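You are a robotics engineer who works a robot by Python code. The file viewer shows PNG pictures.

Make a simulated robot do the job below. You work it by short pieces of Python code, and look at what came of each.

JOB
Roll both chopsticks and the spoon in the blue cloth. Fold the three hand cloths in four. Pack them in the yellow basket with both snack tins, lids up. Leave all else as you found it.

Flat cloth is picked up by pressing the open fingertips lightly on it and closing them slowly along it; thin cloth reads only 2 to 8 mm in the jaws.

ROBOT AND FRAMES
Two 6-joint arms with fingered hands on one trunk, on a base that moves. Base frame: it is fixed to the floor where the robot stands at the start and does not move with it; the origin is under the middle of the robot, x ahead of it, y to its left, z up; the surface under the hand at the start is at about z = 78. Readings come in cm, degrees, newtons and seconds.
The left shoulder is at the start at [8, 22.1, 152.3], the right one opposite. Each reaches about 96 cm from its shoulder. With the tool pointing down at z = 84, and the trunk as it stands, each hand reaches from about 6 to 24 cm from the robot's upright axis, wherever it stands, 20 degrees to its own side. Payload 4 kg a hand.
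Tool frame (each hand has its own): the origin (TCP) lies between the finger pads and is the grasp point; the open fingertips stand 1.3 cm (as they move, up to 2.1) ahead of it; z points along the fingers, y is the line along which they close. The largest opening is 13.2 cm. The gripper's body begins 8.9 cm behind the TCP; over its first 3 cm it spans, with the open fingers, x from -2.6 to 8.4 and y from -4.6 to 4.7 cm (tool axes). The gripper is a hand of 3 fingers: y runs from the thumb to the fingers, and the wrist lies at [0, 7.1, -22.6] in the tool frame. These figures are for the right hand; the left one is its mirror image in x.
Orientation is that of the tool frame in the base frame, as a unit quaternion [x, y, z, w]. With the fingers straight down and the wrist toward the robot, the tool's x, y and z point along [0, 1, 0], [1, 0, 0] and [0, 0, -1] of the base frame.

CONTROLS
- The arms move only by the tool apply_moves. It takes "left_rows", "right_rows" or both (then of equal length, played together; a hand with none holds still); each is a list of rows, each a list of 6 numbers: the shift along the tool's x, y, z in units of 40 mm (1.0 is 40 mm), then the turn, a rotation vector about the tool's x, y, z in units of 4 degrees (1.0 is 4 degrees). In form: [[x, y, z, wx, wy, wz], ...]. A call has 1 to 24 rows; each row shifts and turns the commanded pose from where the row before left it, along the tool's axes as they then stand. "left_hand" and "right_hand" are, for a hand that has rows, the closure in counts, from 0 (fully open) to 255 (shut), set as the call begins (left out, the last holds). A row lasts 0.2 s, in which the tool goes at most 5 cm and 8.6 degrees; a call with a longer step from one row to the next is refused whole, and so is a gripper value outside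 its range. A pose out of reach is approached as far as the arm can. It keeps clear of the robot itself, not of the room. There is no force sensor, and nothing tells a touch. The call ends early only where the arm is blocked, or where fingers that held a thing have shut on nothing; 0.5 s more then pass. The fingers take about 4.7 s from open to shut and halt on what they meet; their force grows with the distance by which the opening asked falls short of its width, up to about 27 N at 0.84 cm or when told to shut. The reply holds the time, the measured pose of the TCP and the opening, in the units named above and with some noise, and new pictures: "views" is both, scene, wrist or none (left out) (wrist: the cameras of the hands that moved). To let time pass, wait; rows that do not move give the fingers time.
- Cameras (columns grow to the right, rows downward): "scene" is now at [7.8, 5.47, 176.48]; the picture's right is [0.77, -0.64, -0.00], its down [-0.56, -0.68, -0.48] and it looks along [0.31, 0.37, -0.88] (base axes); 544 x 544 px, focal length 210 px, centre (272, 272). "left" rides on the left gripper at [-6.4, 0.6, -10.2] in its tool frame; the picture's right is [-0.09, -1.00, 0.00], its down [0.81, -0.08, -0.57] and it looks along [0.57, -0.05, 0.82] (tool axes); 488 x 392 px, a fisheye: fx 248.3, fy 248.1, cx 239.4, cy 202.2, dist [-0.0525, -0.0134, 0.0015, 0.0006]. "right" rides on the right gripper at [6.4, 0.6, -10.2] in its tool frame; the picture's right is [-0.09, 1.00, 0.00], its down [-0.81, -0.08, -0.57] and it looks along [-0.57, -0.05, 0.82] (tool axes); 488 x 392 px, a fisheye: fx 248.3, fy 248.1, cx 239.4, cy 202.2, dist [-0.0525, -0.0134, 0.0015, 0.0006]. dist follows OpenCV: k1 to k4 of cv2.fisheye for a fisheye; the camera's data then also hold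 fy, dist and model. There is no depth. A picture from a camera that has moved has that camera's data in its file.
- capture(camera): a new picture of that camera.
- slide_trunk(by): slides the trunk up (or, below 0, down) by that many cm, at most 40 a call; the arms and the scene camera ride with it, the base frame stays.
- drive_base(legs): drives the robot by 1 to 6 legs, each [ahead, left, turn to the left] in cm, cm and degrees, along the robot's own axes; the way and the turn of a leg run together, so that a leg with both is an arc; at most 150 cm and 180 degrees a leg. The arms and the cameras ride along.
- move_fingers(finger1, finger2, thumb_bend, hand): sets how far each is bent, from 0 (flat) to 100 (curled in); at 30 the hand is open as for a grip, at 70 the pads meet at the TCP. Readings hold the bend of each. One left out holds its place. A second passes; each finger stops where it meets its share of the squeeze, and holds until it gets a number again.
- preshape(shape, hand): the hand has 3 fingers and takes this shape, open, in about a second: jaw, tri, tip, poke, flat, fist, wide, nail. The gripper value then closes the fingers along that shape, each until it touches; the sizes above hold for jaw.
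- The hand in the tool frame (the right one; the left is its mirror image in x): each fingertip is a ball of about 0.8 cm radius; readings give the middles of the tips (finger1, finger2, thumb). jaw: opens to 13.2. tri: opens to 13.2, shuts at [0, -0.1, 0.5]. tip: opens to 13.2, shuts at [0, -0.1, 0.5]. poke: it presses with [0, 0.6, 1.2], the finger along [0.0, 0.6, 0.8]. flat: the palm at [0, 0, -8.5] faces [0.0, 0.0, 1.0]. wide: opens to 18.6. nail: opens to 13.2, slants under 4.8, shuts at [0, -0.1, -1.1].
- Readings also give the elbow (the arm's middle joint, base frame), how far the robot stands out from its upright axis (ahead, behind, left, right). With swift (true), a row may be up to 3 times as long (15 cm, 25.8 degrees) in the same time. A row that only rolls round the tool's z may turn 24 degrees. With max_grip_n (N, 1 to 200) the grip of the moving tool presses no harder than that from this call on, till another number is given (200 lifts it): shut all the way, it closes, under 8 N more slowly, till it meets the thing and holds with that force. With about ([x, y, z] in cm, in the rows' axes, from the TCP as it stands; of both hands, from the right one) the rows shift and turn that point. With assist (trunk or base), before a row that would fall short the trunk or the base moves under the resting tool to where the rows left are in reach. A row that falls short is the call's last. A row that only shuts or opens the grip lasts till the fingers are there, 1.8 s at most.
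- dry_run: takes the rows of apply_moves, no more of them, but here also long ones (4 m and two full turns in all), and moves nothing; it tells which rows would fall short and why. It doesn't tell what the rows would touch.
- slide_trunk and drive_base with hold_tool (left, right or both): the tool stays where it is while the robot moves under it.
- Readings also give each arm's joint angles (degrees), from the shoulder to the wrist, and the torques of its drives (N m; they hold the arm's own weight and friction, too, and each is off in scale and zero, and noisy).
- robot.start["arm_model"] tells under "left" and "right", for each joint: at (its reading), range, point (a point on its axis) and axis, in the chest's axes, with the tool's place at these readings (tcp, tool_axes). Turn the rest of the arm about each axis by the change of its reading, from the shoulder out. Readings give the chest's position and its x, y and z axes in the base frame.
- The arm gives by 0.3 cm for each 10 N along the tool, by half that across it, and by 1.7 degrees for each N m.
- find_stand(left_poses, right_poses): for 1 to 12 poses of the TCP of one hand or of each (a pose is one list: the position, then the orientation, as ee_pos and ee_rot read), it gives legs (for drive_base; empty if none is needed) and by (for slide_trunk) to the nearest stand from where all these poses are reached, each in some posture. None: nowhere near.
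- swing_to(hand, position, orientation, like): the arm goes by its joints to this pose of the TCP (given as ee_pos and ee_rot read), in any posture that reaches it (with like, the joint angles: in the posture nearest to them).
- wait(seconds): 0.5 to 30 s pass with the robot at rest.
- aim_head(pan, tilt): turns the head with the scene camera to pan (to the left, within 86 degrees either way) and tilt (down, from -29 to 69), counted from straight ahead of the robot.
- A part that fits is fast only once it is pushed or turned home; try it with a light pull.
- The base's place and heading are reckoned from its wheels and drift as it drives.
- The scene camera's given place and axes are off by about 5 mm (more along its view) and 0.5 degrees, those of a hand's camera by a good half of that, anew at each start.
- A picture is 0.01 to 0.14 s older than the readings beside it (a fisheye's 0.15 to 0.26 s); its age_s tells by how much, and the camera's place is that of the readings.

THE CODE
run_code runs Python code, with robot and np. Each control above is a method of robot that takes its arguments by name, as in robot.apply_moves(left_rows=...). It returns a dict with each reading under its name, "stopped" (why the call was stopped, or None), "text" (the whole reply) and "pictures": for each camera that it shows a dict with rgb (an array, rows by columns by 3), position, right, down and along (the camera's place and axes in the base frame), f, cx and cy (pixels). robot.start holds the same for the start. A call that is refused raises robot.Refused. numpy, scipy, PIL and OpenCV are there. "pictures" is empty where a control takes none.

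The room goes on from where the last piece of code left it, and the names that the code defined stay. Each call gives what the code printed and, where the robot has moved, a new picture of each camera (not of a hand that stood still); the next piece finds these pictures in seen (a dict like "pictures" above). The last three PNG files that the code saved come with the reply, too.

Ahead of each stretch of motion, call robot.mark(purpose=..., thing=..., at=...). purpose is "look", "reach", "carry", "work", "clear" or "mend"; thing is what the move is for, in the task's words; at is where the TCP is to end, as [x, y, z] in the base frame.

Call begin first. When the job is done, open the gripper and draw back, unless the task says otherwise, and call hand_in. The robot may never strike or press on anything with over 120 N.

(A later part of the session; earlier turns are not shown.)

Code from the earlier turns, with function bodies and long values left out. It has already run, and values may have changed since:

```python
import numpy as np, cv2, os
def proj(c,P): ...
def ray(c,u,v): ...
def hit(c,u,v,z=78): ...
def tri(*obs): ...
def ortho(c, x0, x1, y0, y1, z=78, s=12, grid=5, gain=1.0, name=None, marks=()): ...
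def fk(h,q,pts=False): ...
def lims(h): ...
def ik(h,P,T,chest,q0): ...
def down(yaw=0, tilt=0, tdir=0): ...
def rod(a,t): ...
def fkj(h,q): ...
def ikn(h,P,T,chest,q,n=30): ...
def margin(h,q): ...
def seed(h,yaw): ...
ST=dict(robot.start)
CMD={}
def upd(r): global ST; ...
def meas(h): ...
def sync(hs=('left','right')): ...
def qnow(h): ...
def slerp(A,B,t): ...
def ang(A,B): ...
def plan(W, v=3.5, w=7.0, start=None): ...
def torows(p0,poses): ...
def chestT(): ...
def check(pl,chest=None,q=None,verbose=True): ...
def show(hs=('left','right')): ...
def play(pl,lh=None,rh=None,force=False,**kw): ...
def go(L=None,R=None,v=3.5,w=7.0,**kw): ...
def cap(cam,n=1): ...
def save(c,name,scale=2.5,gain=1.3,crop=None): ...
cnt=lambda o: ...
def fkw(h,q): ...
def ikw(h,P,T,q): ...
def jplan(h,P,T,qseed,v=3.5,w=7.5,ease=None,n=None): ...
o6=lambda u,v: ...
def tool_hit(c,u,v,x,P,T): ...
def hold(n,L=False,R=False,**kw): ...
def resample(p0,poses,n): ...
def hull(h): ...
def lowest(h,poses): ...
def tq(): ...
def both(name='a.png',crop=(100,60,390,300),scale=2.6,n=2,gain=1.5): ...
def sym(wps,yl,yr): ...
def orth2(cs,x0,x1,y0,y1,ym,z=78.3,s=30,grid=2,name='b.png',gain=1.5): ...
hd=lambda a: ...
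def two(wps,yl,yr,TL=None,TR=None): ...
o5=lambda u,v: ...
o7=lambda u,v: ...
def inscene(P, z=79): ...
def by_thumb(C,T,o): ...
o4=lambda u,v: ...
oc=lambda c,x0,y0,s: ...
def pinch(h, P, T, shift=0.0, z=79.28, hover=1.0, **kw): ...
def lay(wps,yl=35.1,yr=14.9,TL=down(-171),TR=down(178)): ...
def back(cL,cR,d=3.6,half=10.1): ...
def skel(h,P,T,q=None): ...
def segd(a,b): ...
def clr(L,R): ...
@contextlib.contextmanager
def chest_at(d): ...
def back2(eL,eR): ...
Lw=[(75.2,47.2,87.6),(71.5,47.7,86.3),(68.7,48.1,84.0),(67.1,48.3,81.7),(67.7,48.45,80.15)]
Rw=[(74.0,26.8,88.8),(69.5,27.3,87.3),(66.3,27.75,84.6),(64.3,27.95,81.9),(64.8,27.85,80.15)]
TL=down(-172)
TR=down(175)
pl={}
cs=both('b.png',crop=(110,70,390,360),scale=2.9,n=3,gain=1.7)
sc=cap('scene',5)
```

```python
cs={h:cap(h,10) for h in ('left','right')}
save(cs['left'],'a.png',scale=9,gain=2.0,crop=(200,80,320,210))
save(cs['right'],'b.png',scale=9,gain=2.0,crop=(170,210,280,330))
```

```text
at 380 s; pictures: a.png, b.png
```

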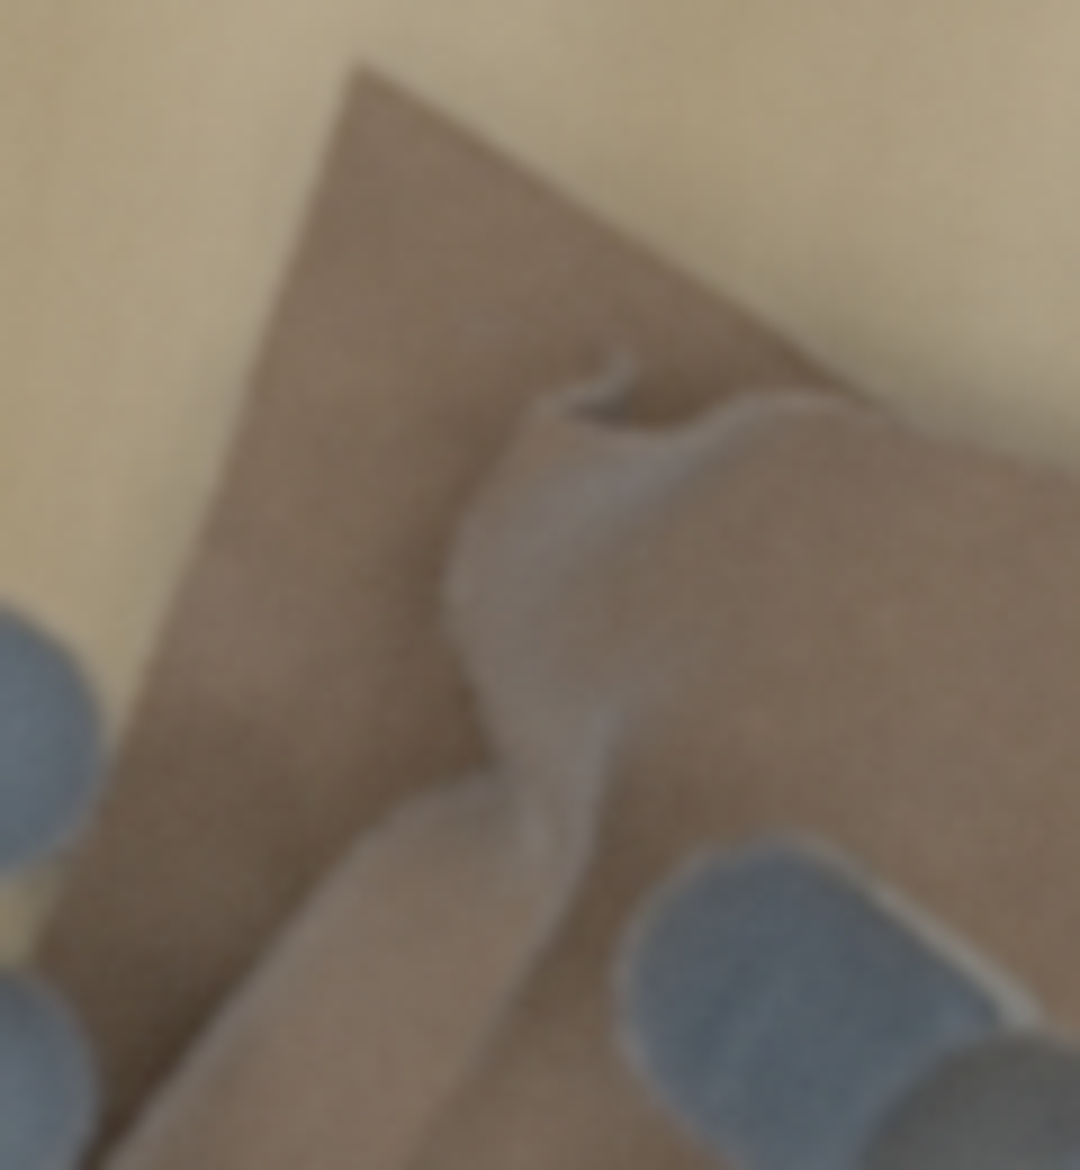

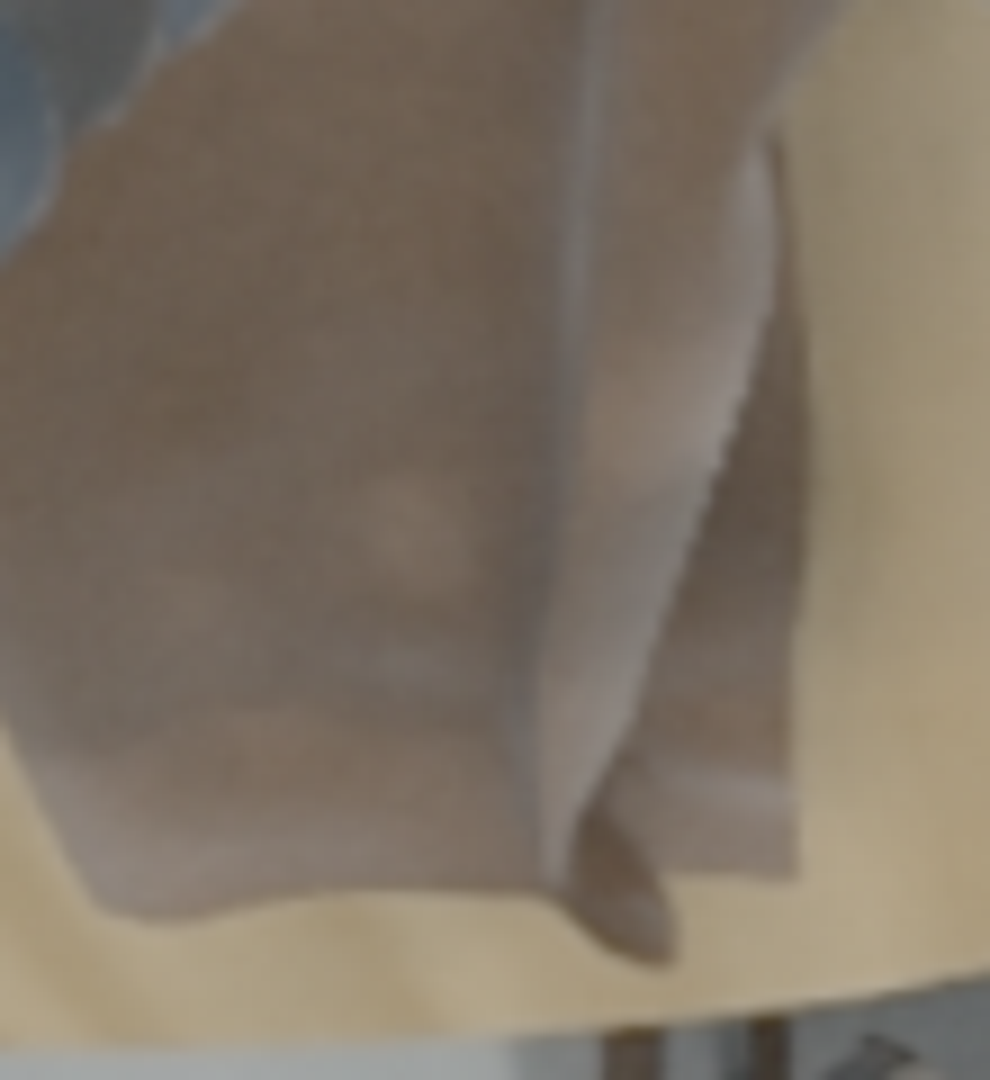

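```python
poses={'brown':('right',[69,38.3,79.3],down(84)),'brown_up':('right',[69,36,93],down(100)),
'lay0':('right',[78.5,-8,91],down(90,35,90)),'lay1':('right',[78.5,7,80.6],down(90,38,90)),
'roll':('right',[52.3,6,79.5],down(90)),'roll_up':('right',[54,6,88],down(100)),'roll_put':('right',[86,3,79.8],down(178)),
'white':('right',[44,29,79.3],down(176)),'white_up':('right',[50,27,94],down(170)),'grey':('right',[47,15.5,79.3],down(180)),'grey_up':('right',[54,15,94],down(175)),
'green':('right',[67.3,-2.3,79.6],down(90)),'tin2':('right',[79,13,79.8],down(180)),'red':('left',[52.5,42,79.6],down(-160)),'tin1':('left',[79,19,79.8],down(-178))}
seed={'right':np.array([-25,15,80,-25,-70,-100.]),'left':np.array([-10,10,90,-15,-60,-150.])}
for d in ([6,0,0],[6,0,-4],[6,0,-8],[4,0,-6],[4,4,-6],[8,0,0],[8,0,-4]):
    with chest_at(np.array(d)):
        s=''
        for k,(h,P,T) in poses.items():
            q,e=ikw(h,P,T,seed[h].copy()); m=margin(h,q); s+=' %s:%d(j%d)%s'%(k,m.min(),m.argmin()+1,'!' if e>.1 else '')
        print(d,s)
print(ST['stands out'])
```

```text
[6, 0, 0]  brown:10(j3) brown_up:-3(j5) lay0:20(j5) lay1:0(j3)! roll:15(j5) roll_up:11(j5) roll_put:-9(j6) white:39(j5) white_up:20(j3) grey:31(j3) grey_up:13(j3) green:26(j5) tin2:3(j6) red:36(j3) tin1:42(j3)
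[6, 0, -4]  brown:6(j5) brown_up:-8(j5) lay0:18(j5) lay1:13(j5)! roll:10(j5) roll_up:6(j5) roll_put:-9(j6) white:33(j3) white_up:15(j3) grey:24(j3) grey_up:8(j3) green:21(j5) tin2:2(j6) red:29(j3) tin1:38(j6)
[6, 0, -8]  brown:-1(j5) brown_up:-12(j5) lay0:17(j5) lay1:8(j5) roll:5(j5) roll_up:1(j5) roll_put:-9(j6) white:26(j3) white_up:10(j5) grey:17(j3) grey_up:3(j3) green:16(j5) tin2:1(j6) red:22(j3) tin1:34(j6)
[4, 0, -6]  brown:6(j5) brown_up:-8(j5) lay0:18(j5) lay1:12(j5)! roll:8(j5) roll_up:4(j5) roll_put:-9(j6) white:31(j3) white_up:14(j5) grey:22(j3) grey_up:8(j3) green:19(j5) tin2:1(j6) red:27(j3) tin1:36(j6)
[4, 4, -6]  brown:2(j5) brown_up:-8(j5) lay0:22(j5) lay1:15(j5) roll:13(j5) roll_up:8(j5) roll_put:-14(j6) white:27(j3) white_up:10(j3) grey:14(j6) grey_up:6(j3) green:22(j5) tin2:-3(j6) red:29(j3) tin1:41(j6)
[8, 0, 0]  brown:12(j5) brown_up:-5(j5) lay0:20(j5) lay1:0(j3)! roll:15(j5) roll_up:11(j5) roll_put:-9(j6) white:37(j5) white_up:18(j3) grey:30(j3) grey_up:11(j3) green:26(j5) tin2:3(j6) red:34(j3) tin1:43(j6)
[8, 0, -4]  brown:3(j5) brown_up:-10(j5) lay0:18(j5) lay1:10(j5) roll:10(j5) roll_up:6(j5) roll_put:-9(j6) white:32(j3) white_up:13(j3) grey:23(j3) grey_up:6(j3) green:21(j5) tin2:2(j6) red:27(j3) tin1:38(j6)
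[61.0, 29.0, 30.0, 32.0]
at 380 s; pictures: none, as the robot has not moved
```

```python
poses={'lay0':('right',[78.5,-8,91],down(92,30,92)),'layA':('right',[78.5,2,80.8],down(92,36,92)),'layB':('right',[78.5,9,82],down(92,32,92)),
'roll':('right',[52.3,6,79.5],down(90)),'roll_up':('right',[54,6,88],down(105)),'roll_put':('right',[86,3,79.8],down(180,10,180)),'roll_over':('right',[85,3,88],down(178,10,180)),
'white':('right',[44,29,79.3],down(176)),'white_up':('right',[50,27,94],down(170)),'grey':('right',[47,15.5,79.3],down(180)),'grey_up':('right',[54,15,94],down(175)),
'green':('right',[67.3,-2.3,79.6],down(90)),'tin2':('right',[76.5,13,79.8],down(92)),'red':('left',[52.5,42,79.6],down(-160)),'tin1':('left',[81,19.5,79.8],down(-178))}
for d in ([6,-10,0],[6,-10,-4],[6,-10,-7],[8,-10,0],[8,-10,-4],[8,-12,-4],[9,-12,-2]):
    with chest_at(np.array(d)):
        s=''
        for k,(h,P,T) in poses.items():
            q,e=ikw(h,P,T,seed[h].copy()); m=margin(h,q); s+=' %s:%d(j%d)%s'%(k,m.min(),m.argmin()+1,'!' if e>.1 else '')
        print(d,s)
```

```text
[6, -10, 0]  lay0:13(j5) layA:0(j3)! layB:0(j3)! roll:4(j5) roll_up:2(j5) roll_put:6(j6) roll_over:6(j6) white:34(j5) white_up:17(j5) grey:38(j3) grey_up:21(j3) green:18(j5) tin2:20(j5) red:21(j6) tin1:27(j6)
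[6, -10, -4]  lay0:11(j5) layA:7(j3)! layB:10(j5)! roll:0(j5) roll_up:-2(j5) roll_put:4(j6) roll_over:4(j6) white:29(j5) white_up:11(j5) grey:31(j3) grey_up:16(j3) green:12(j5) tin2:13(j5) red:18(j6) tin1:24(j6)
[6, -10, -7]  lay0:9(j5) layA:8(j5) layB:9(j5) roll:-4(j5) roll_up:-5(j5) roll_put:3(j6) roll_over:3(j6) white:25(j5) white_up:7(j5) grey:26(j3) grey_up:12(j3) green:9(j5) tin2:9(j5) red:17(j6) tin1:22(j6)
[8, -10, 0]  lay0:12(j5) layA:0(j3)! layB:0(j3)! roll:3(j5) roll_up:1(j5) roll_put:6(j6) roll_over:6(j6) white:32(j1) white_up:15(j5) grey:37(j3) grey_up:19(j3) green:17(j5) tin2:17(j5) red:21(j6) tin1:27(j6)
[8, -10, -4]  lay0:10(j5) layA:9(j5) layB:9(j5)! roll:-1(j5) roll_up:-3(j5) roll_put:4(j6) roll_over:4(j6) white:27(j5) white_up:10(j5) grey:29(j3) grey_up:14(j3) green:12(j5) tin2:11(j5) red:19(j6) tin1:24(j6)
[8, -12, -4]  lay0:8(j5) layA:10(j3)! layB:4(j5)! roll:-3(j5) roll_up:-5(j5) roll_put:8(j6) roll_over:7(j6) white:26(j5) white_up:9(j5) grey:31(j3) grey_up:16(j3) green:10(j5) tin2:11(j5) red:11(j6) tin1:21(j6)
[9, -12, -2]  lay0:8(j5) layA:9(j5)! layB:0(j3)! roll:-1(j5) roll_up:-3(j5) roll_put:9(j6) roll_over:8(j6) white:28(j5) white_up:11(j5) grey:34(j3) grey_up:17(j3) green:12(j5) tin2:13(j5) red:12(j6) tin1:23(j6)
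at 380 s; pictures: none, as the robot has not moved
```

```python
poses={'brown':('right',[69,38.3,79.3],down(84)),'b2':('right',[69,38.2,87],down(92,6,-130)),'b3':('right',[69.5,37,93],down(100,12,-130)),'b4':('right',[76,22,98],down(100)),
'b5':('right',[78.5,2,96],down(92,20,92)),'lay0':('right',[78.5,-9,91],down(92,32,92)),'layA':('right',[78.5,2,80.8],down(92,40,92)),'layB':('right',[78.5,6,82],down(92,38,92)),
'white':('right',[44,29,79.3],down(176)),'white_up':('right',[50,27,94],down(170)),'grey':('right',[47,15.5,79.3],down(180)),'grey_up':('right',[54,15,94],down(170)),
'red':('left',[52.5,42,79.6],down(-160)),'tin1':('left',[79,19.3,79.8],down(-178))}
for d in ([5.5,2,0],[5.5,2,-3],[5.5,2,-5],[5.5,4,-2],[5.5,6,0],[5.5,6,-3]):
    with chest_at(np.array(d)):
        s=''
        for k,(h,P,T) in poses.items():
            q,e=ikw(h,P,T,seed[h].copy()); m=margin(h,q); s+=' %s:%d(j%d)%s'%(k,m.min(),m.argmin()+1,'!' if e>.1 else '')
        print(d,s)
```

```text
[5.5, 2, 0]  brown:16(j5) b2:3(j5) b3:2(j5) b4:0(j5) b5:12(j5) lay0:26(j5) layA:0(j3)! layB:16(j5)! white:38(j3) white_up:18(j3) grey:28(j6) grey_up:13(j3) red:37(j3) tin1:35(j3)
[5.5, 2, -3]  brown:7(j5) b2:0(j5) b3:0(j5) b4:-2(j5) b5:10(j5) lay0:24(j5) layA:18(j5) layB:15(j5) white:33(j3) white_up:14(j3) grey:25(j3) grey_up:9(j3) red:32(j3) tin1:41(j6)
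[5.5, 2, -5]  brown:3(j5) b2:-3(j5) b3:-3(j5) b4:-4(j5) b5:9(j5) lay0:23(j5) layA:16(j5) layB:13(j5) white:29(j3) white_up:12(j3) grey:22(j3) grey_up:7(j3) red:28(j3) tin1:39(j6)
[5.5, 4, -2]  brown:8(j5) b2:0(j5) b3:0(j5) b4:0(j5) b5:12(j5) lay0:27(j5) layA:10(j3) layB:17(j5) white:33(j3) white_up:13(j3) grey:19(j6) grey_up:10(j3) red:35(j3) tin1:36(j3)
[5.5, 6, 0]  brown:11(j5) b2:3(j5) b3:3(j5) b4:2(j5) b5:16(j5) lay0:30(j5) layA:0(j3)! layB:14(j3)! white:35(j3) white_up:14(j3) grey:11(j6) grey_up:12(j6) red:40(j3) tin1:12(j3)!
[5.5, 6, -3]  brown:5(j5) b2:0(j5) b3:0(j5) b4:0(j5) b5:13(j5) lay0:28(j5) layA:21(j5) layB:18(j5) white:29(j3) white_up:10(j3) grey:9(j6) grey_up:8(j3) red:34(j3) tin1:32(j3)
at 380 s; pictures: none, as the robot has not moved
```

```python
robot.mark(purpose='reach',thing='brown hand cloth: its centre line, for the second fold',at=[69,38.3,82.5])
T=down(84)
W={'left':[([58,54,91],down(-160)),([50,57,95],down(-150))],'right':[([63.4,31,85.5],down(130)),([63.5,34.3,84.8],T)]}
pl=plan(W,v=3.2,w=8); check(pl)
for i in range(0,len(pl['left']),3): clr(pl['left'][i],pl['right'][i])
clr(pl['left'][-1],pl['right'][-1])
play(pl,rh=cnt(3.6),lh=cnt(7.6))
c0=np.array(ST['chest position'])
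r=upd(robot.drive_base(legs=[[5.5,4,0]])); print(r['stopped'],r['robot x, y, heading'],r['chest position'])
r=upd(robot.slide_trunk(by=-2.3)); print(r['stopped'],r['chest position'])
sync(); show()
cr=cap('right',4); ortho(cr,58,80,22,56,z=78.4,s=30,grid=2,gain=1.7,name='a.png',marks=[meas('right')[0]])
sc=cap('scene',4); ortho(sc,38,95,-18,58,z=78.3,s=14,gain=1.5,name='c.png')
```

```text
check left 12 rows; margins [ 99.  47.  14. 150.  38.   7.] err 0.00 max dq 4 end q [   8.  -19.  133.  -14.  -77. -159.]
 check right 12 rows; margins [ 68.  75.  52. 124.   2.  41.] err 0.00 max dq 9 end q [ -39.   32.   54.  -30. -113.  -51.]
qL [  -3.    0.  101.  -10.  -62. -165.] m 7.0 e0.0 qR [ -33.    9.   89.  -29.  -70. -131.] m 41.0 e0.0 [(np.float64(18.0), 'body', 'body'), (np.float64(18.0), 'body', 'fore'), (np.float64(18.0), 'body', 'wrist')]
qL [   0.   -5.  112.  -11.  -68. -163.] m 9.0 e0.0 qR [ -37.   14.   82.  -38.  -83. -109.] m 32.0 e0.0 [(np.float64(16.6), 'body', 'body'), (np.float64(16.6), 'body', 'fore'), (np.float64(16.6), 'body', 'wrist')]
qL [   3.  -10.  121.  -12.  -72. -162.] m 10.0 e0.0 qR [-38.  20.  73. -40. -97. -88.] m 18.0 e0.0 [(np.float64(16.9), 'body', 'body'), (np.float64(16.9), 'body', 'fore'), (np.float64(16.9), 'body', 'wrist')]
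qL [   6.  -15.  129.  -14.  -76. -160.] m 12.0 e0.0 qR [ -39.   27.   62.  -36. -108.  -66.] m 7.0 e0.0 [(np.float64(19.0), 'body', 'body'), (np.float64(19.0), 'body', 'fore'), (np.float64(19.0), 'body', 'wrist')]
qL [   8.  -19.  133.  -14.  -77. -159.] m 13.0 e0.0 qR [ -39.   32.   54.  -30. -113.  -51.] m 2.0 e0.0 [(np.float64(21.4), 'fing', 'body'), (np.float64(21.4), 'fing', 'fore'), (np.float64(21.4), 'fing', 'wrist')]
None [17.29, 32.0, -0.4] [17.45, 32.24, 143.31]
None [17.69, 32.37, 140.99]
left pos [55.35 60.98 92.72] meas-cmd [0. 0. 0.] 0.0 deg open 7.56 q [   8.  -20.  134.  -15.  -78. -159.]
right pos [69.1  38.29 82.57] meas-cmd [0. 0. 0.] 0.0 deg open 3.65 q [ -39.   31.   56.  -31. -114.  -52.]
at 385 s; pictures: scene, right, left, a.png, c.png
```

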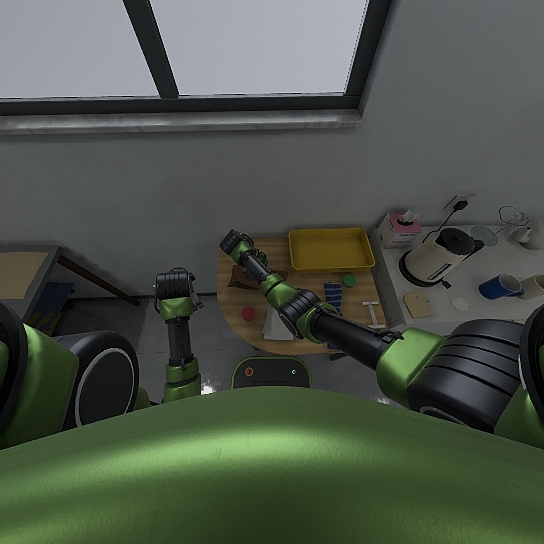

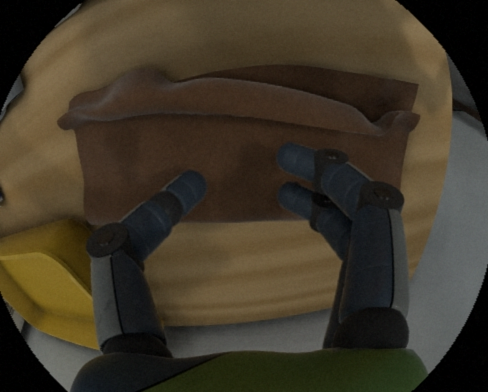

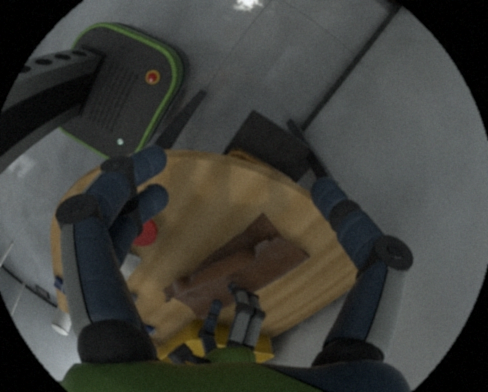

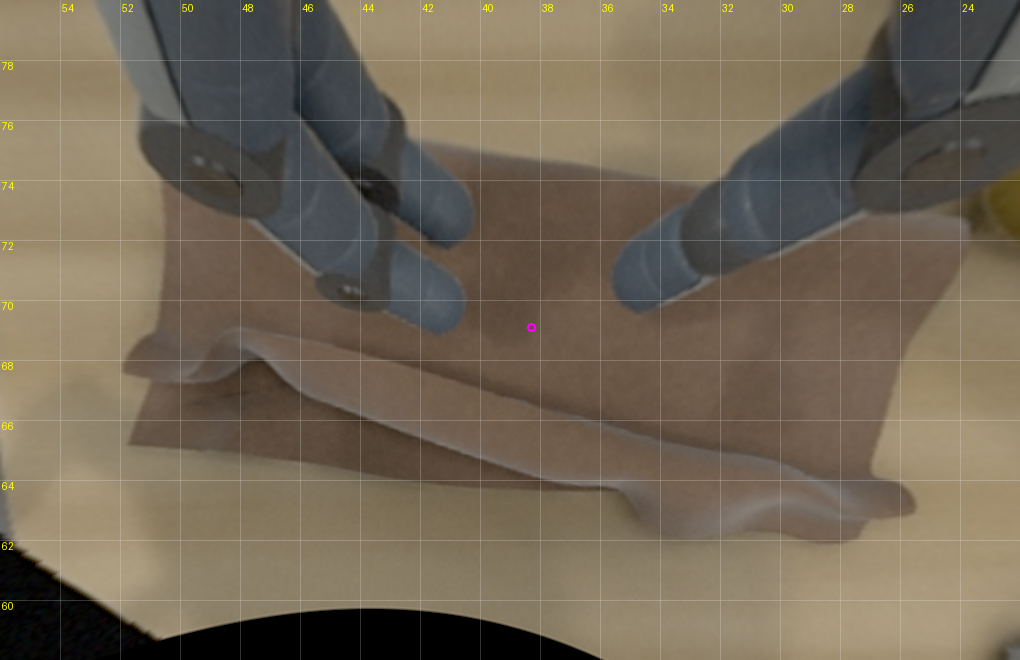

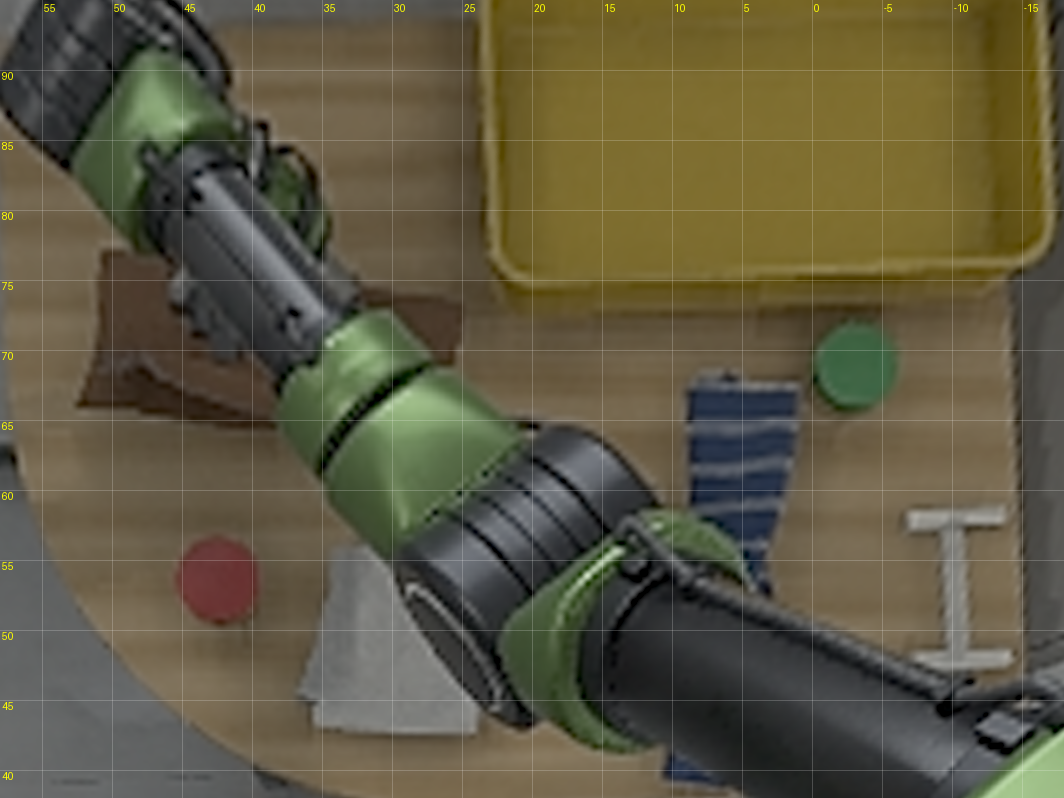

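```python
T=down(82)
pinch('right',[68.8,38.5],T,shift=0,z=79.33,hover=1.4)
robot.mark(purpose='work',thing='brown hand cloth: second fold, lift by the centre line',at=[69,38,84])
pl=plan({'right':[(CMD['right'][0]+[0,0,2],down(83)),(CMD['right'][0]+[0,0,4.5],down(87,3,-130))]},v=1.0); check(pl); play(pl)
print(ST['right_fingertips'],ST['right_opening'])
c=cap('right',4); save(c,'a.png',scale=2.6,gain=1.7,crop=(40,20,450,350))
c=cap('left',4); save(c,'b.png',scale=5,gain=1.7,crop=(140,180,340,370))
```

```text
right pos [68.85 38.54 79.55] meas-cmd [0.05 0.04 0.22] 0.5 deg open 0.0 q [ -39.   33.   48.  -28. -109.  -46.]
[[1.18, 0.45, 0.47], [-1.18, 0.51, 0.55], [0.04, -1.0, 0.39]]
 check right 5 rows; margins [ 68.  91.  46. 133.   1. 117.] err 0.00 max dq 4 end q [ -39.   29.   62.  -31. -114.  -55.]
[[1.17, 0.38, 0.51], [-1.18, 0.51, 0.55], [0.0, -0.76, 0.28]] 0.0
at 392 s; pictures: scene, right, a.png, b.png
```

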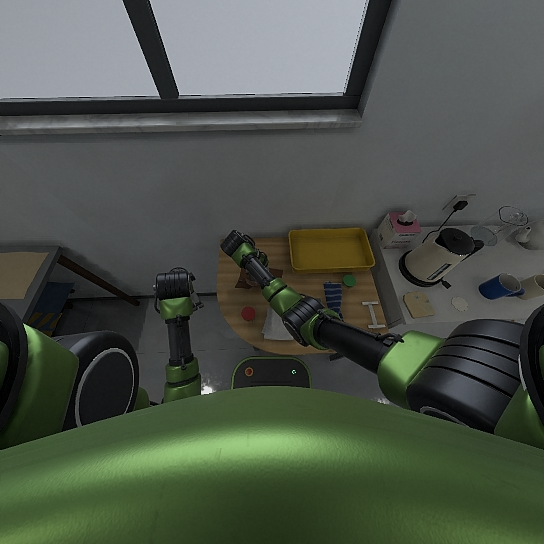

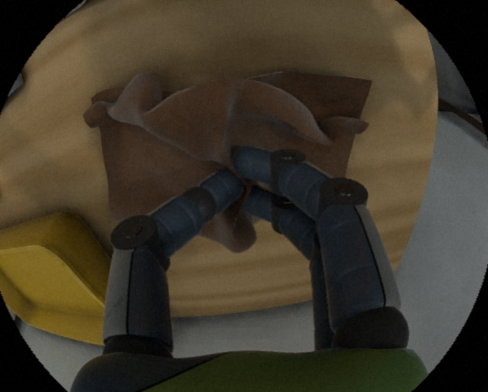

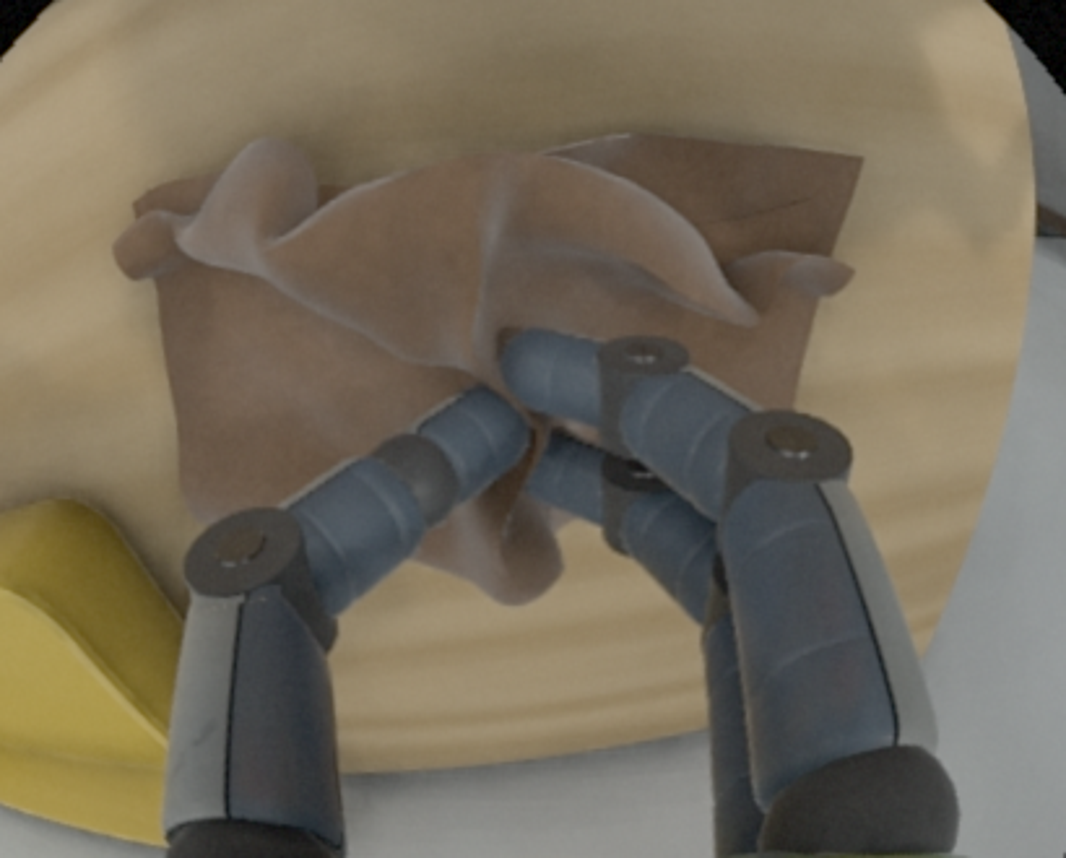

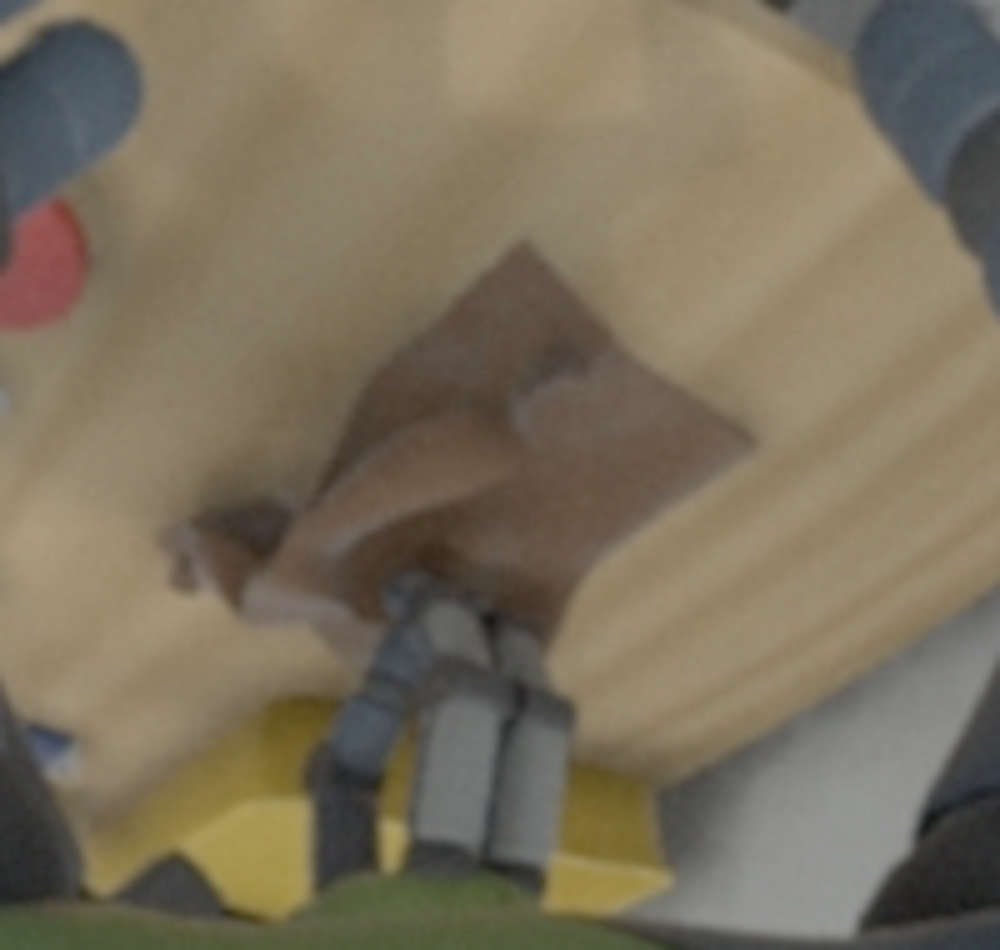

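```python
robot.mark(purpose='work',thing='brown hand cloth: second fold, halves hang together',at=[70,36,95])
pl=plan({'right':[([69,38.3,88.5],down(95,7,-130)),([69.3,37.6,92.5],down(103,12,-130)),([70.5,35.5,95],down(110,12,-130))]},v=1.4,w=6); check(pl); play(pl)
print(ST['right_fingertips'],ST['right_opening'])
cr=cap('right',4); save(cr,'a.png',scale=2.6,gain=1.7,crop=(40,20,450,350))
cl=cap('left',4); save(cl,'b.png',scale=6,gain=1.7,crop=(140,220,320,375))
```

```text
check right 10 rows; margins [ 68.  86.  52. 126.   0.  86.] err 0.00 max dq 4 end q [ -36.   20.   95.  -38. -110.  -86.]
[[1.17, 0.38, 0.51], [-1.18, 0.51, 0.55], [0.0, -0.76, 0.28]] 0.0
at 395 s; pictures: scene, right, a.png, b.png
```

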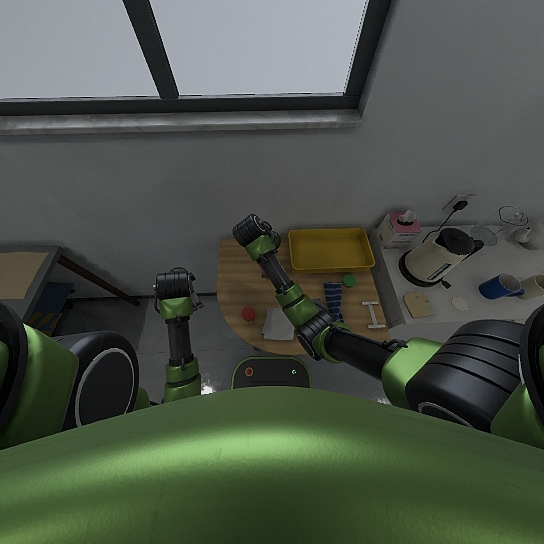

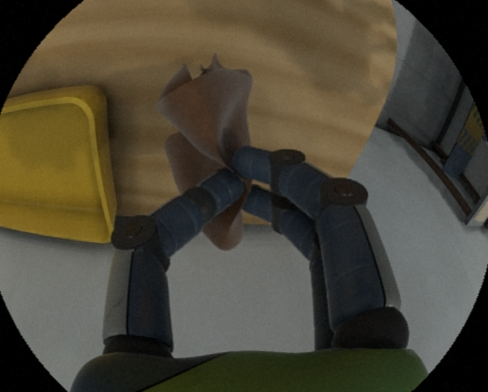

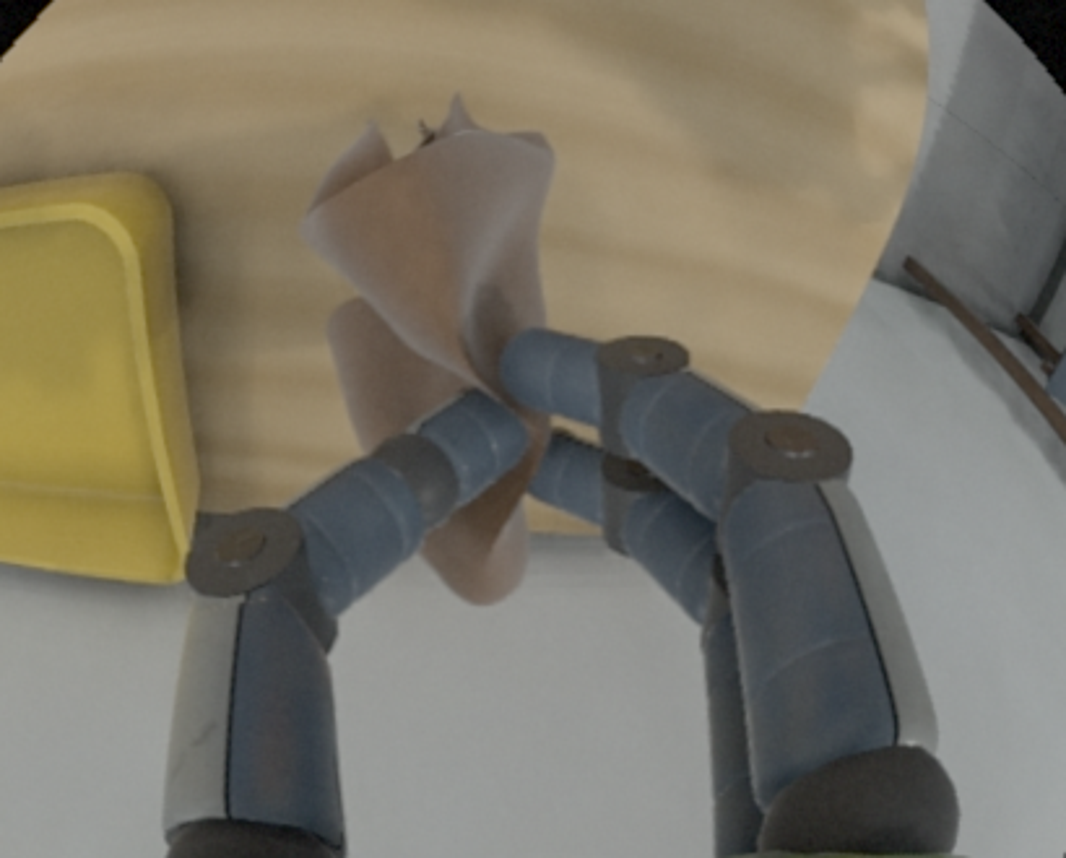

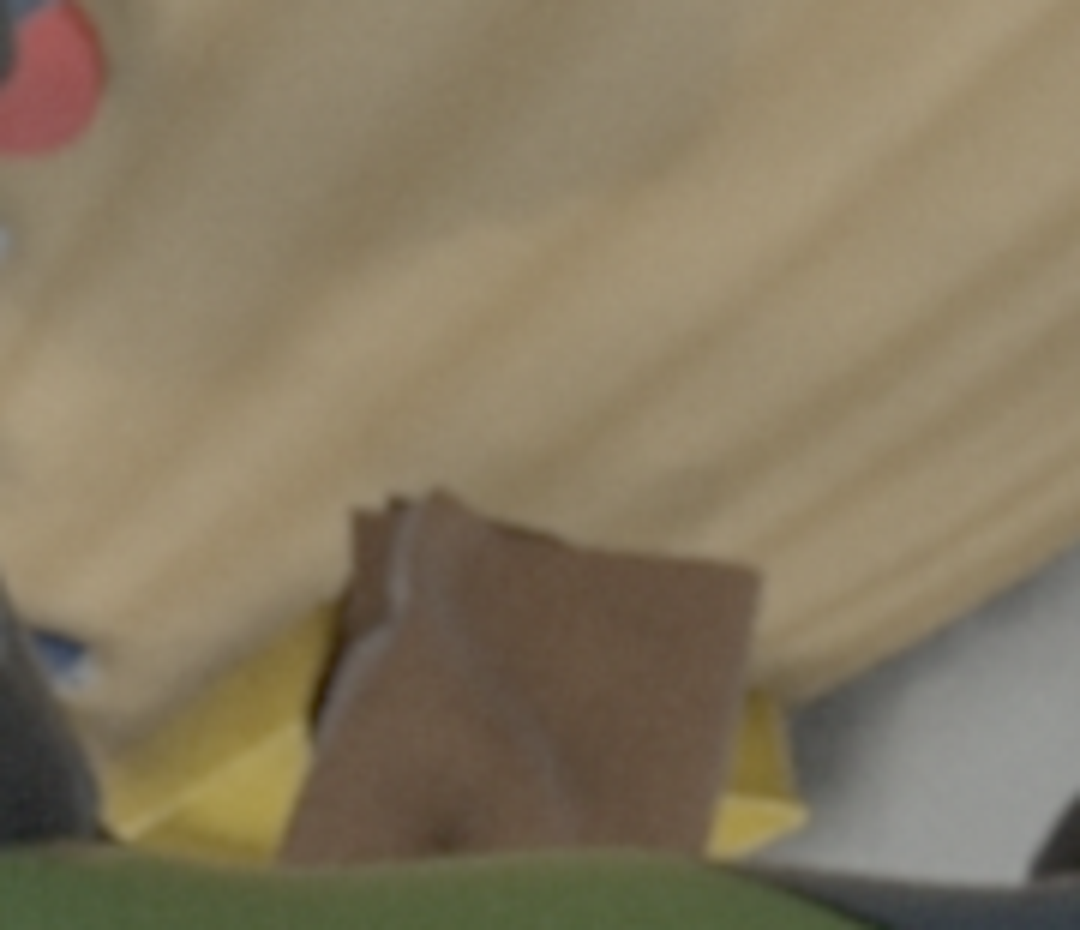

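```python
robot.mark(purpose='carry',thing='brown hand cloth into the yellow basket',at=[79.3,3,80.8])
X=79.3
wp=[([76,24,98.5],down(108,8,-130)),([X,7,97.5],down(96,10,92)),([X+.2,-3,93.5],down(92,26,92)),([X+.3,-8.5,92],down(92,32,92))]
pl=plan({'right':wp},v=[3,3,2.3,1.6],w=6); check(pl); play(pl); show(['right']); print(ST['right_fingertips'])
cr=cap('right',4); save(cr,'a.png',scale=2.2,gain=1.5)
sc=cap('scene',5); save(sc,'c.png',scale=9,gain=1.6,crop=(280,205,390,295))
```

```text
check right 20 rows; margins [74. 86. 51. 92.  5. 66.] err 0.00 max dq 3 end q [  0.  25.  69. -72. -89. -95.]
right pos [79.56 -8.61 91.87] meas-cmd [-0.04 -0.11 -0.13] 0.1 deg open 0.0 q [  1.  25.  70. -72. -89. -95.]
[[1.17, 0.38, 0.51], [-1.18, 0.51, 0.55], [0.0, -0.76, 0.28]]
at 400 s; pictures: scene, right, a.png, c.png
```

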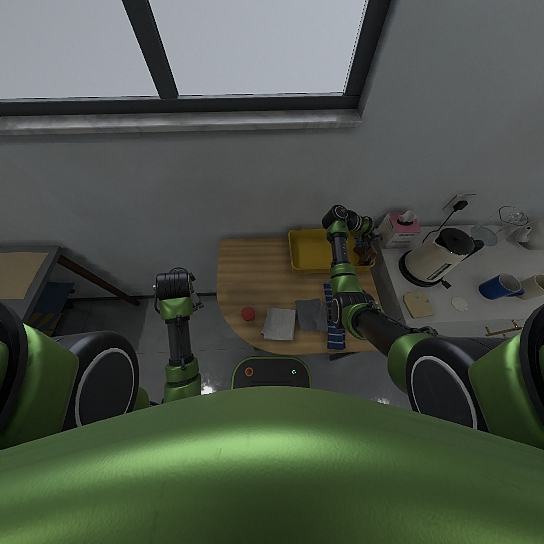

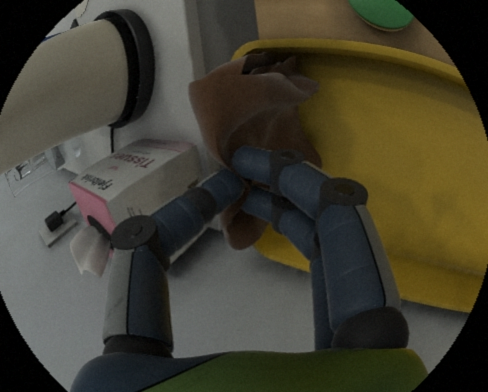

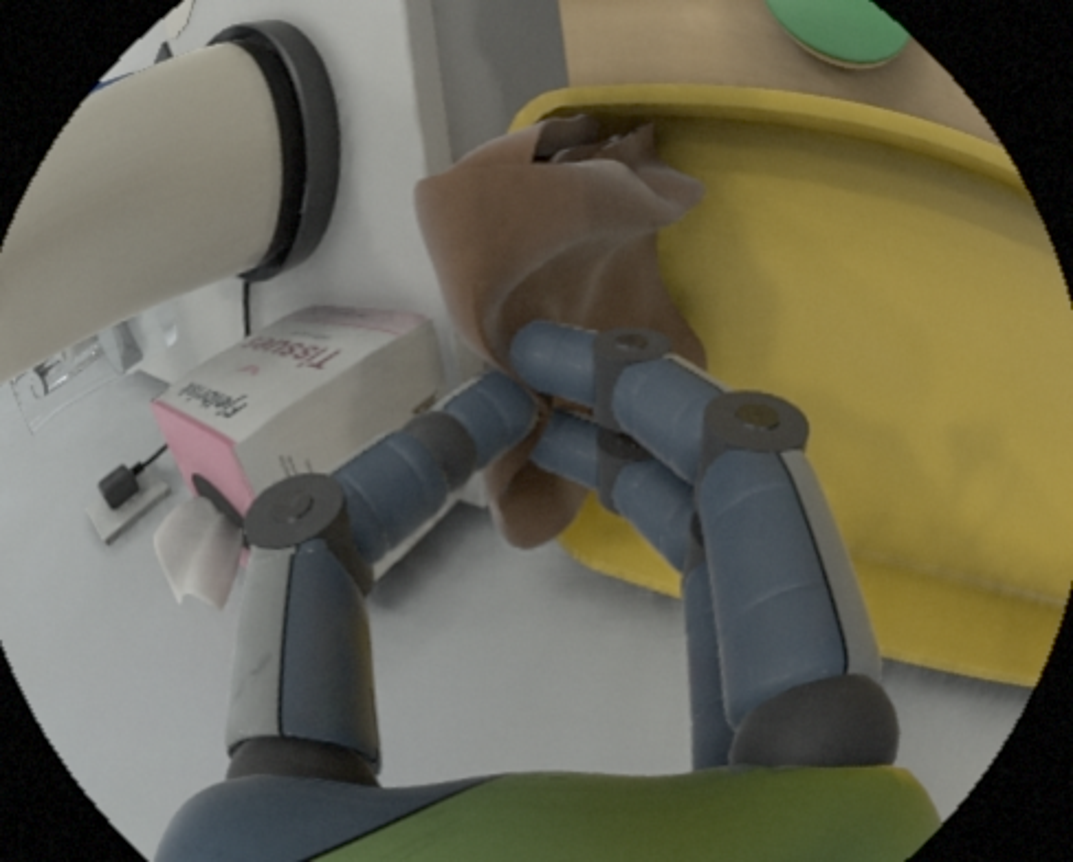

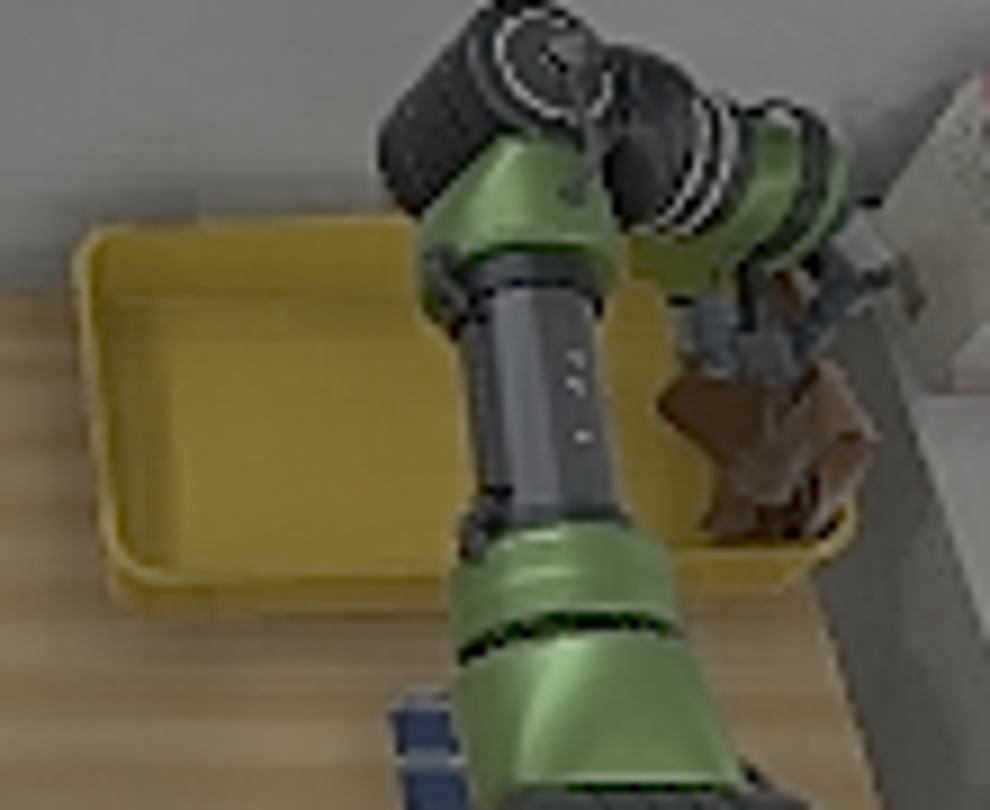

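```python
R=oc(cr,0,0,2.2); S=oc(sc,280,205,9)
for a,b in (((706,355),(662,405)),((703,190),(705,530)),((418,187),(872,435)),((652,125),(705,535))):
    print(tri(R(*a),S(*b)))
for z in (78.4,80,82): print(z,hit(*S(662,405),z).round(1),hit(*R(706,355),z).round(1))
print(tri(R(900,578),S(560,292)))
ortho(cr,68,95,-16,16,z=78.4,s=30,grid=2,gain=1.5,name='a.png')
```

```text
(array([82.75413449, -6.87009342, 81.71132245]), [array([2.5, 6. ]), array([0.7, 0.9])])
(array([76.0181065 , -7.77563733, 81.03087433]), [array([0.5, 0.3]), array([0.1, 0. ])])
(array([ 74.6005063 , -11.07244123,  91.92496682]), [array([-2.8,  1.9]), array([-0.3,  0.3])])
(array([73.79055824, -7.34387964, 84.36781195]), [array([17.7,  4.6]), array([2.8, 0.1])])
78.4 [85.5 -8.2 78.4] [83.9 -7.9 78.4]
80 [84.4 -7.4 80. ] [83.1 -7.5 80. ]
82 [83.1 -6.5 82. ] [82.1 -7.1 82. ]
(array([83.85357552,  1.15333899, 89.57058217]), [array([-5.3, 10.6]), array([-0.4,  1.6])])
at 400 s; pictures: a.png
```

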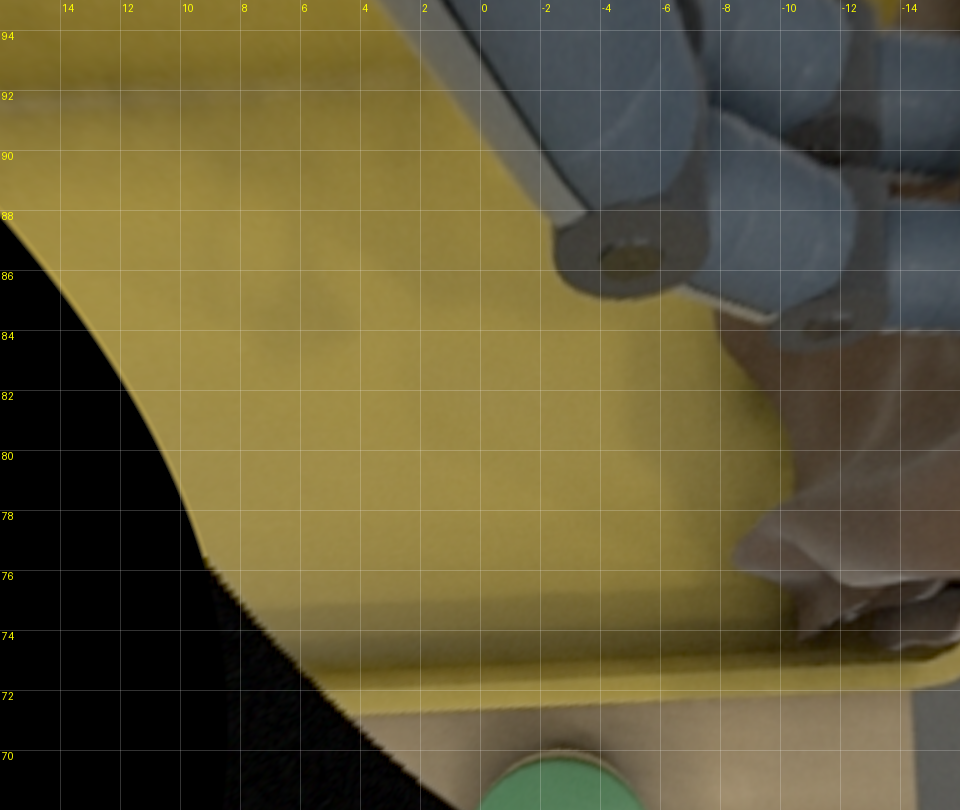

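```python
wp=[([79.6,-7.6,90.2],down(92,36,92)),([79.4,-3.6,87.4],down(92,38,92)),([79.2,.4,84.1],down(92,40,92)),([79.1,2.8,81.7],down(92,42,92)),([79.1,3.8,80.75],down(92,42,92))]
pl=plan({'right':wp},v=[1.1,1.3,1.3,1.1,.6],w=5); check(pl); play(pl); show(['right']); print(ST['right_fingertips'])
cr=cap('right',4); save(cr,'a.png',scale=2.2,gain=1.6)
sc=cap('scene',5); save(sc,'c.png',scale=9,gain=1.6,crop=(280,205,390,295))
```

```text
check right 17 rows; margins [92. 75.  0. 86. 19. 80.] err 2.20 max dq 14 end q [-15.  42.  14. -76. -96. -54.]
 check right 17 rows; margins [92. 75.  0. 86. 19. 80.] err 2.20 max dq 14 end q [-15.  42.  14. -76. -96. -54.]
Traceback (most recent call last):
  File "code130", line 2, in <module>
    pl=plan({'right':wp},v=[1.1,1.3,1.3,1.1,.6],w=5); check(pl); play(pl); show(['right']); print(ST['right_fingertips'])
                                                                 ~~~~^^^^
  File "code5", line 53, in play
    check(pl); raise RuntimeError('plan leaves the joint ranges')
               ^^^^^^^^^^^^^^^^^^^^^^^^^^^^^^^^^^^^^^^^^^^^^^^^^^
RuntimeError: plan leaves the joint ranges
at 400 s; pictures: none, as the robot has not moved
```

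```python
print(ST['chest position'])
for lean,td,yaw in ((42,92,92),(36,92,92),(32,92,92),(36,100,92),(36,100,100),(36,105,97),(38,108,100)):
    for y,z in ((3.8,80.75),(7,82.3)):
        q,e=ikw('right',[79.1,y,z],down(yaw,lean,td),qnow('right')); print(lean,td,yaw,y,q.round(),'%.2f'%e,end=' | ')
    print()
```

```text
[17.66, 32.21, 141.01]
42 92 92 3.8 [-15.  37.  26. -77. -97. -60.] 1.33 | 42 92 92 7 [ -18.   39.   23.  -75. -100.  -59.] 0.96 | 
36 92 92 3.8 [-14.  38.  24. -72. -94. -61.] 0.00 | 36 92 92 7 [-17.  38.  29. -71. -97. -63.] 0.01 | 
32 92 92 3.8 [-13.  34.  35. -70. -93. -67.] 0.00 | 32 92 92 7 [-16.  34.  37. -69. -97. -68.] 0.00 | 
36 100 92 3.8 [-14.  31.  37. -74. -93. -62.] 0.00 | 36 100 92 7 [-17.  32.  39. -72. -97. -64.] 0.00 | 
36 100 100 3.8 [-14.  29.  42. -76. -89. -70.] 0.00 | 36 100 100 7 [-18.  29.  44. -75. -93. -72.] 0.00 | 
36 105 97 3.8 [-14.  27.  45. -75. -89. -66.] 0.00 | 36 105 97 7 [-18.  27.  47. -74. -93. -68.] 0.00 | 
38 108 100 3.8 [-15.  25.  47. -78. -88. -67.] 0.00 | 38 108 100 7 [-18.  26.  48. -77. -92. -68.] 0.00 |
at 400 s; pictures: none, as the robot has not moved
```

```python
TB=down(94,36,98)
wp=[([79.6,-7.6,90.2],down(93,35,95)),([79.4,-3.6,87.4],TB),([79.2,.4,84.1],TB),([79.1,2.8,81.7],TB),([79.1,3.8,80.75],TB)]
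pl=plan({'right':wp},v=[1.1,1.3,1.3,1.1,.6],w=5); check(pl); play(pl); show(['right']); print(ST['right_fingertips'])
cr=cap('right',4); save(cr,'a.png',scale=2.2,gain=1.6)
sc=cap('scene',5); save(sc,'c.png',scale=9,gain=1.6,crop=(280,205,390,295))
```

```text
check right 17 rows; margins [93. 90. 34. 88. 23. 80.] err 0.00 max dq 3 end q [-14.  32.  36. -74. -92. -64.]
right pos [79.08  3.71 80.7 ] meas-cmd [-0.02 -0.09 -0.05] 0.3 deg open 0.0 q [-14.  30.  39. -74. -92. -66.]
[[1.17, 0.38, 0.51], [-1.18, 0.51, 0.55], [-0.01, -0.67, 0.31]]
at 407 s; pictures: scene, right, a.png, c.png
```

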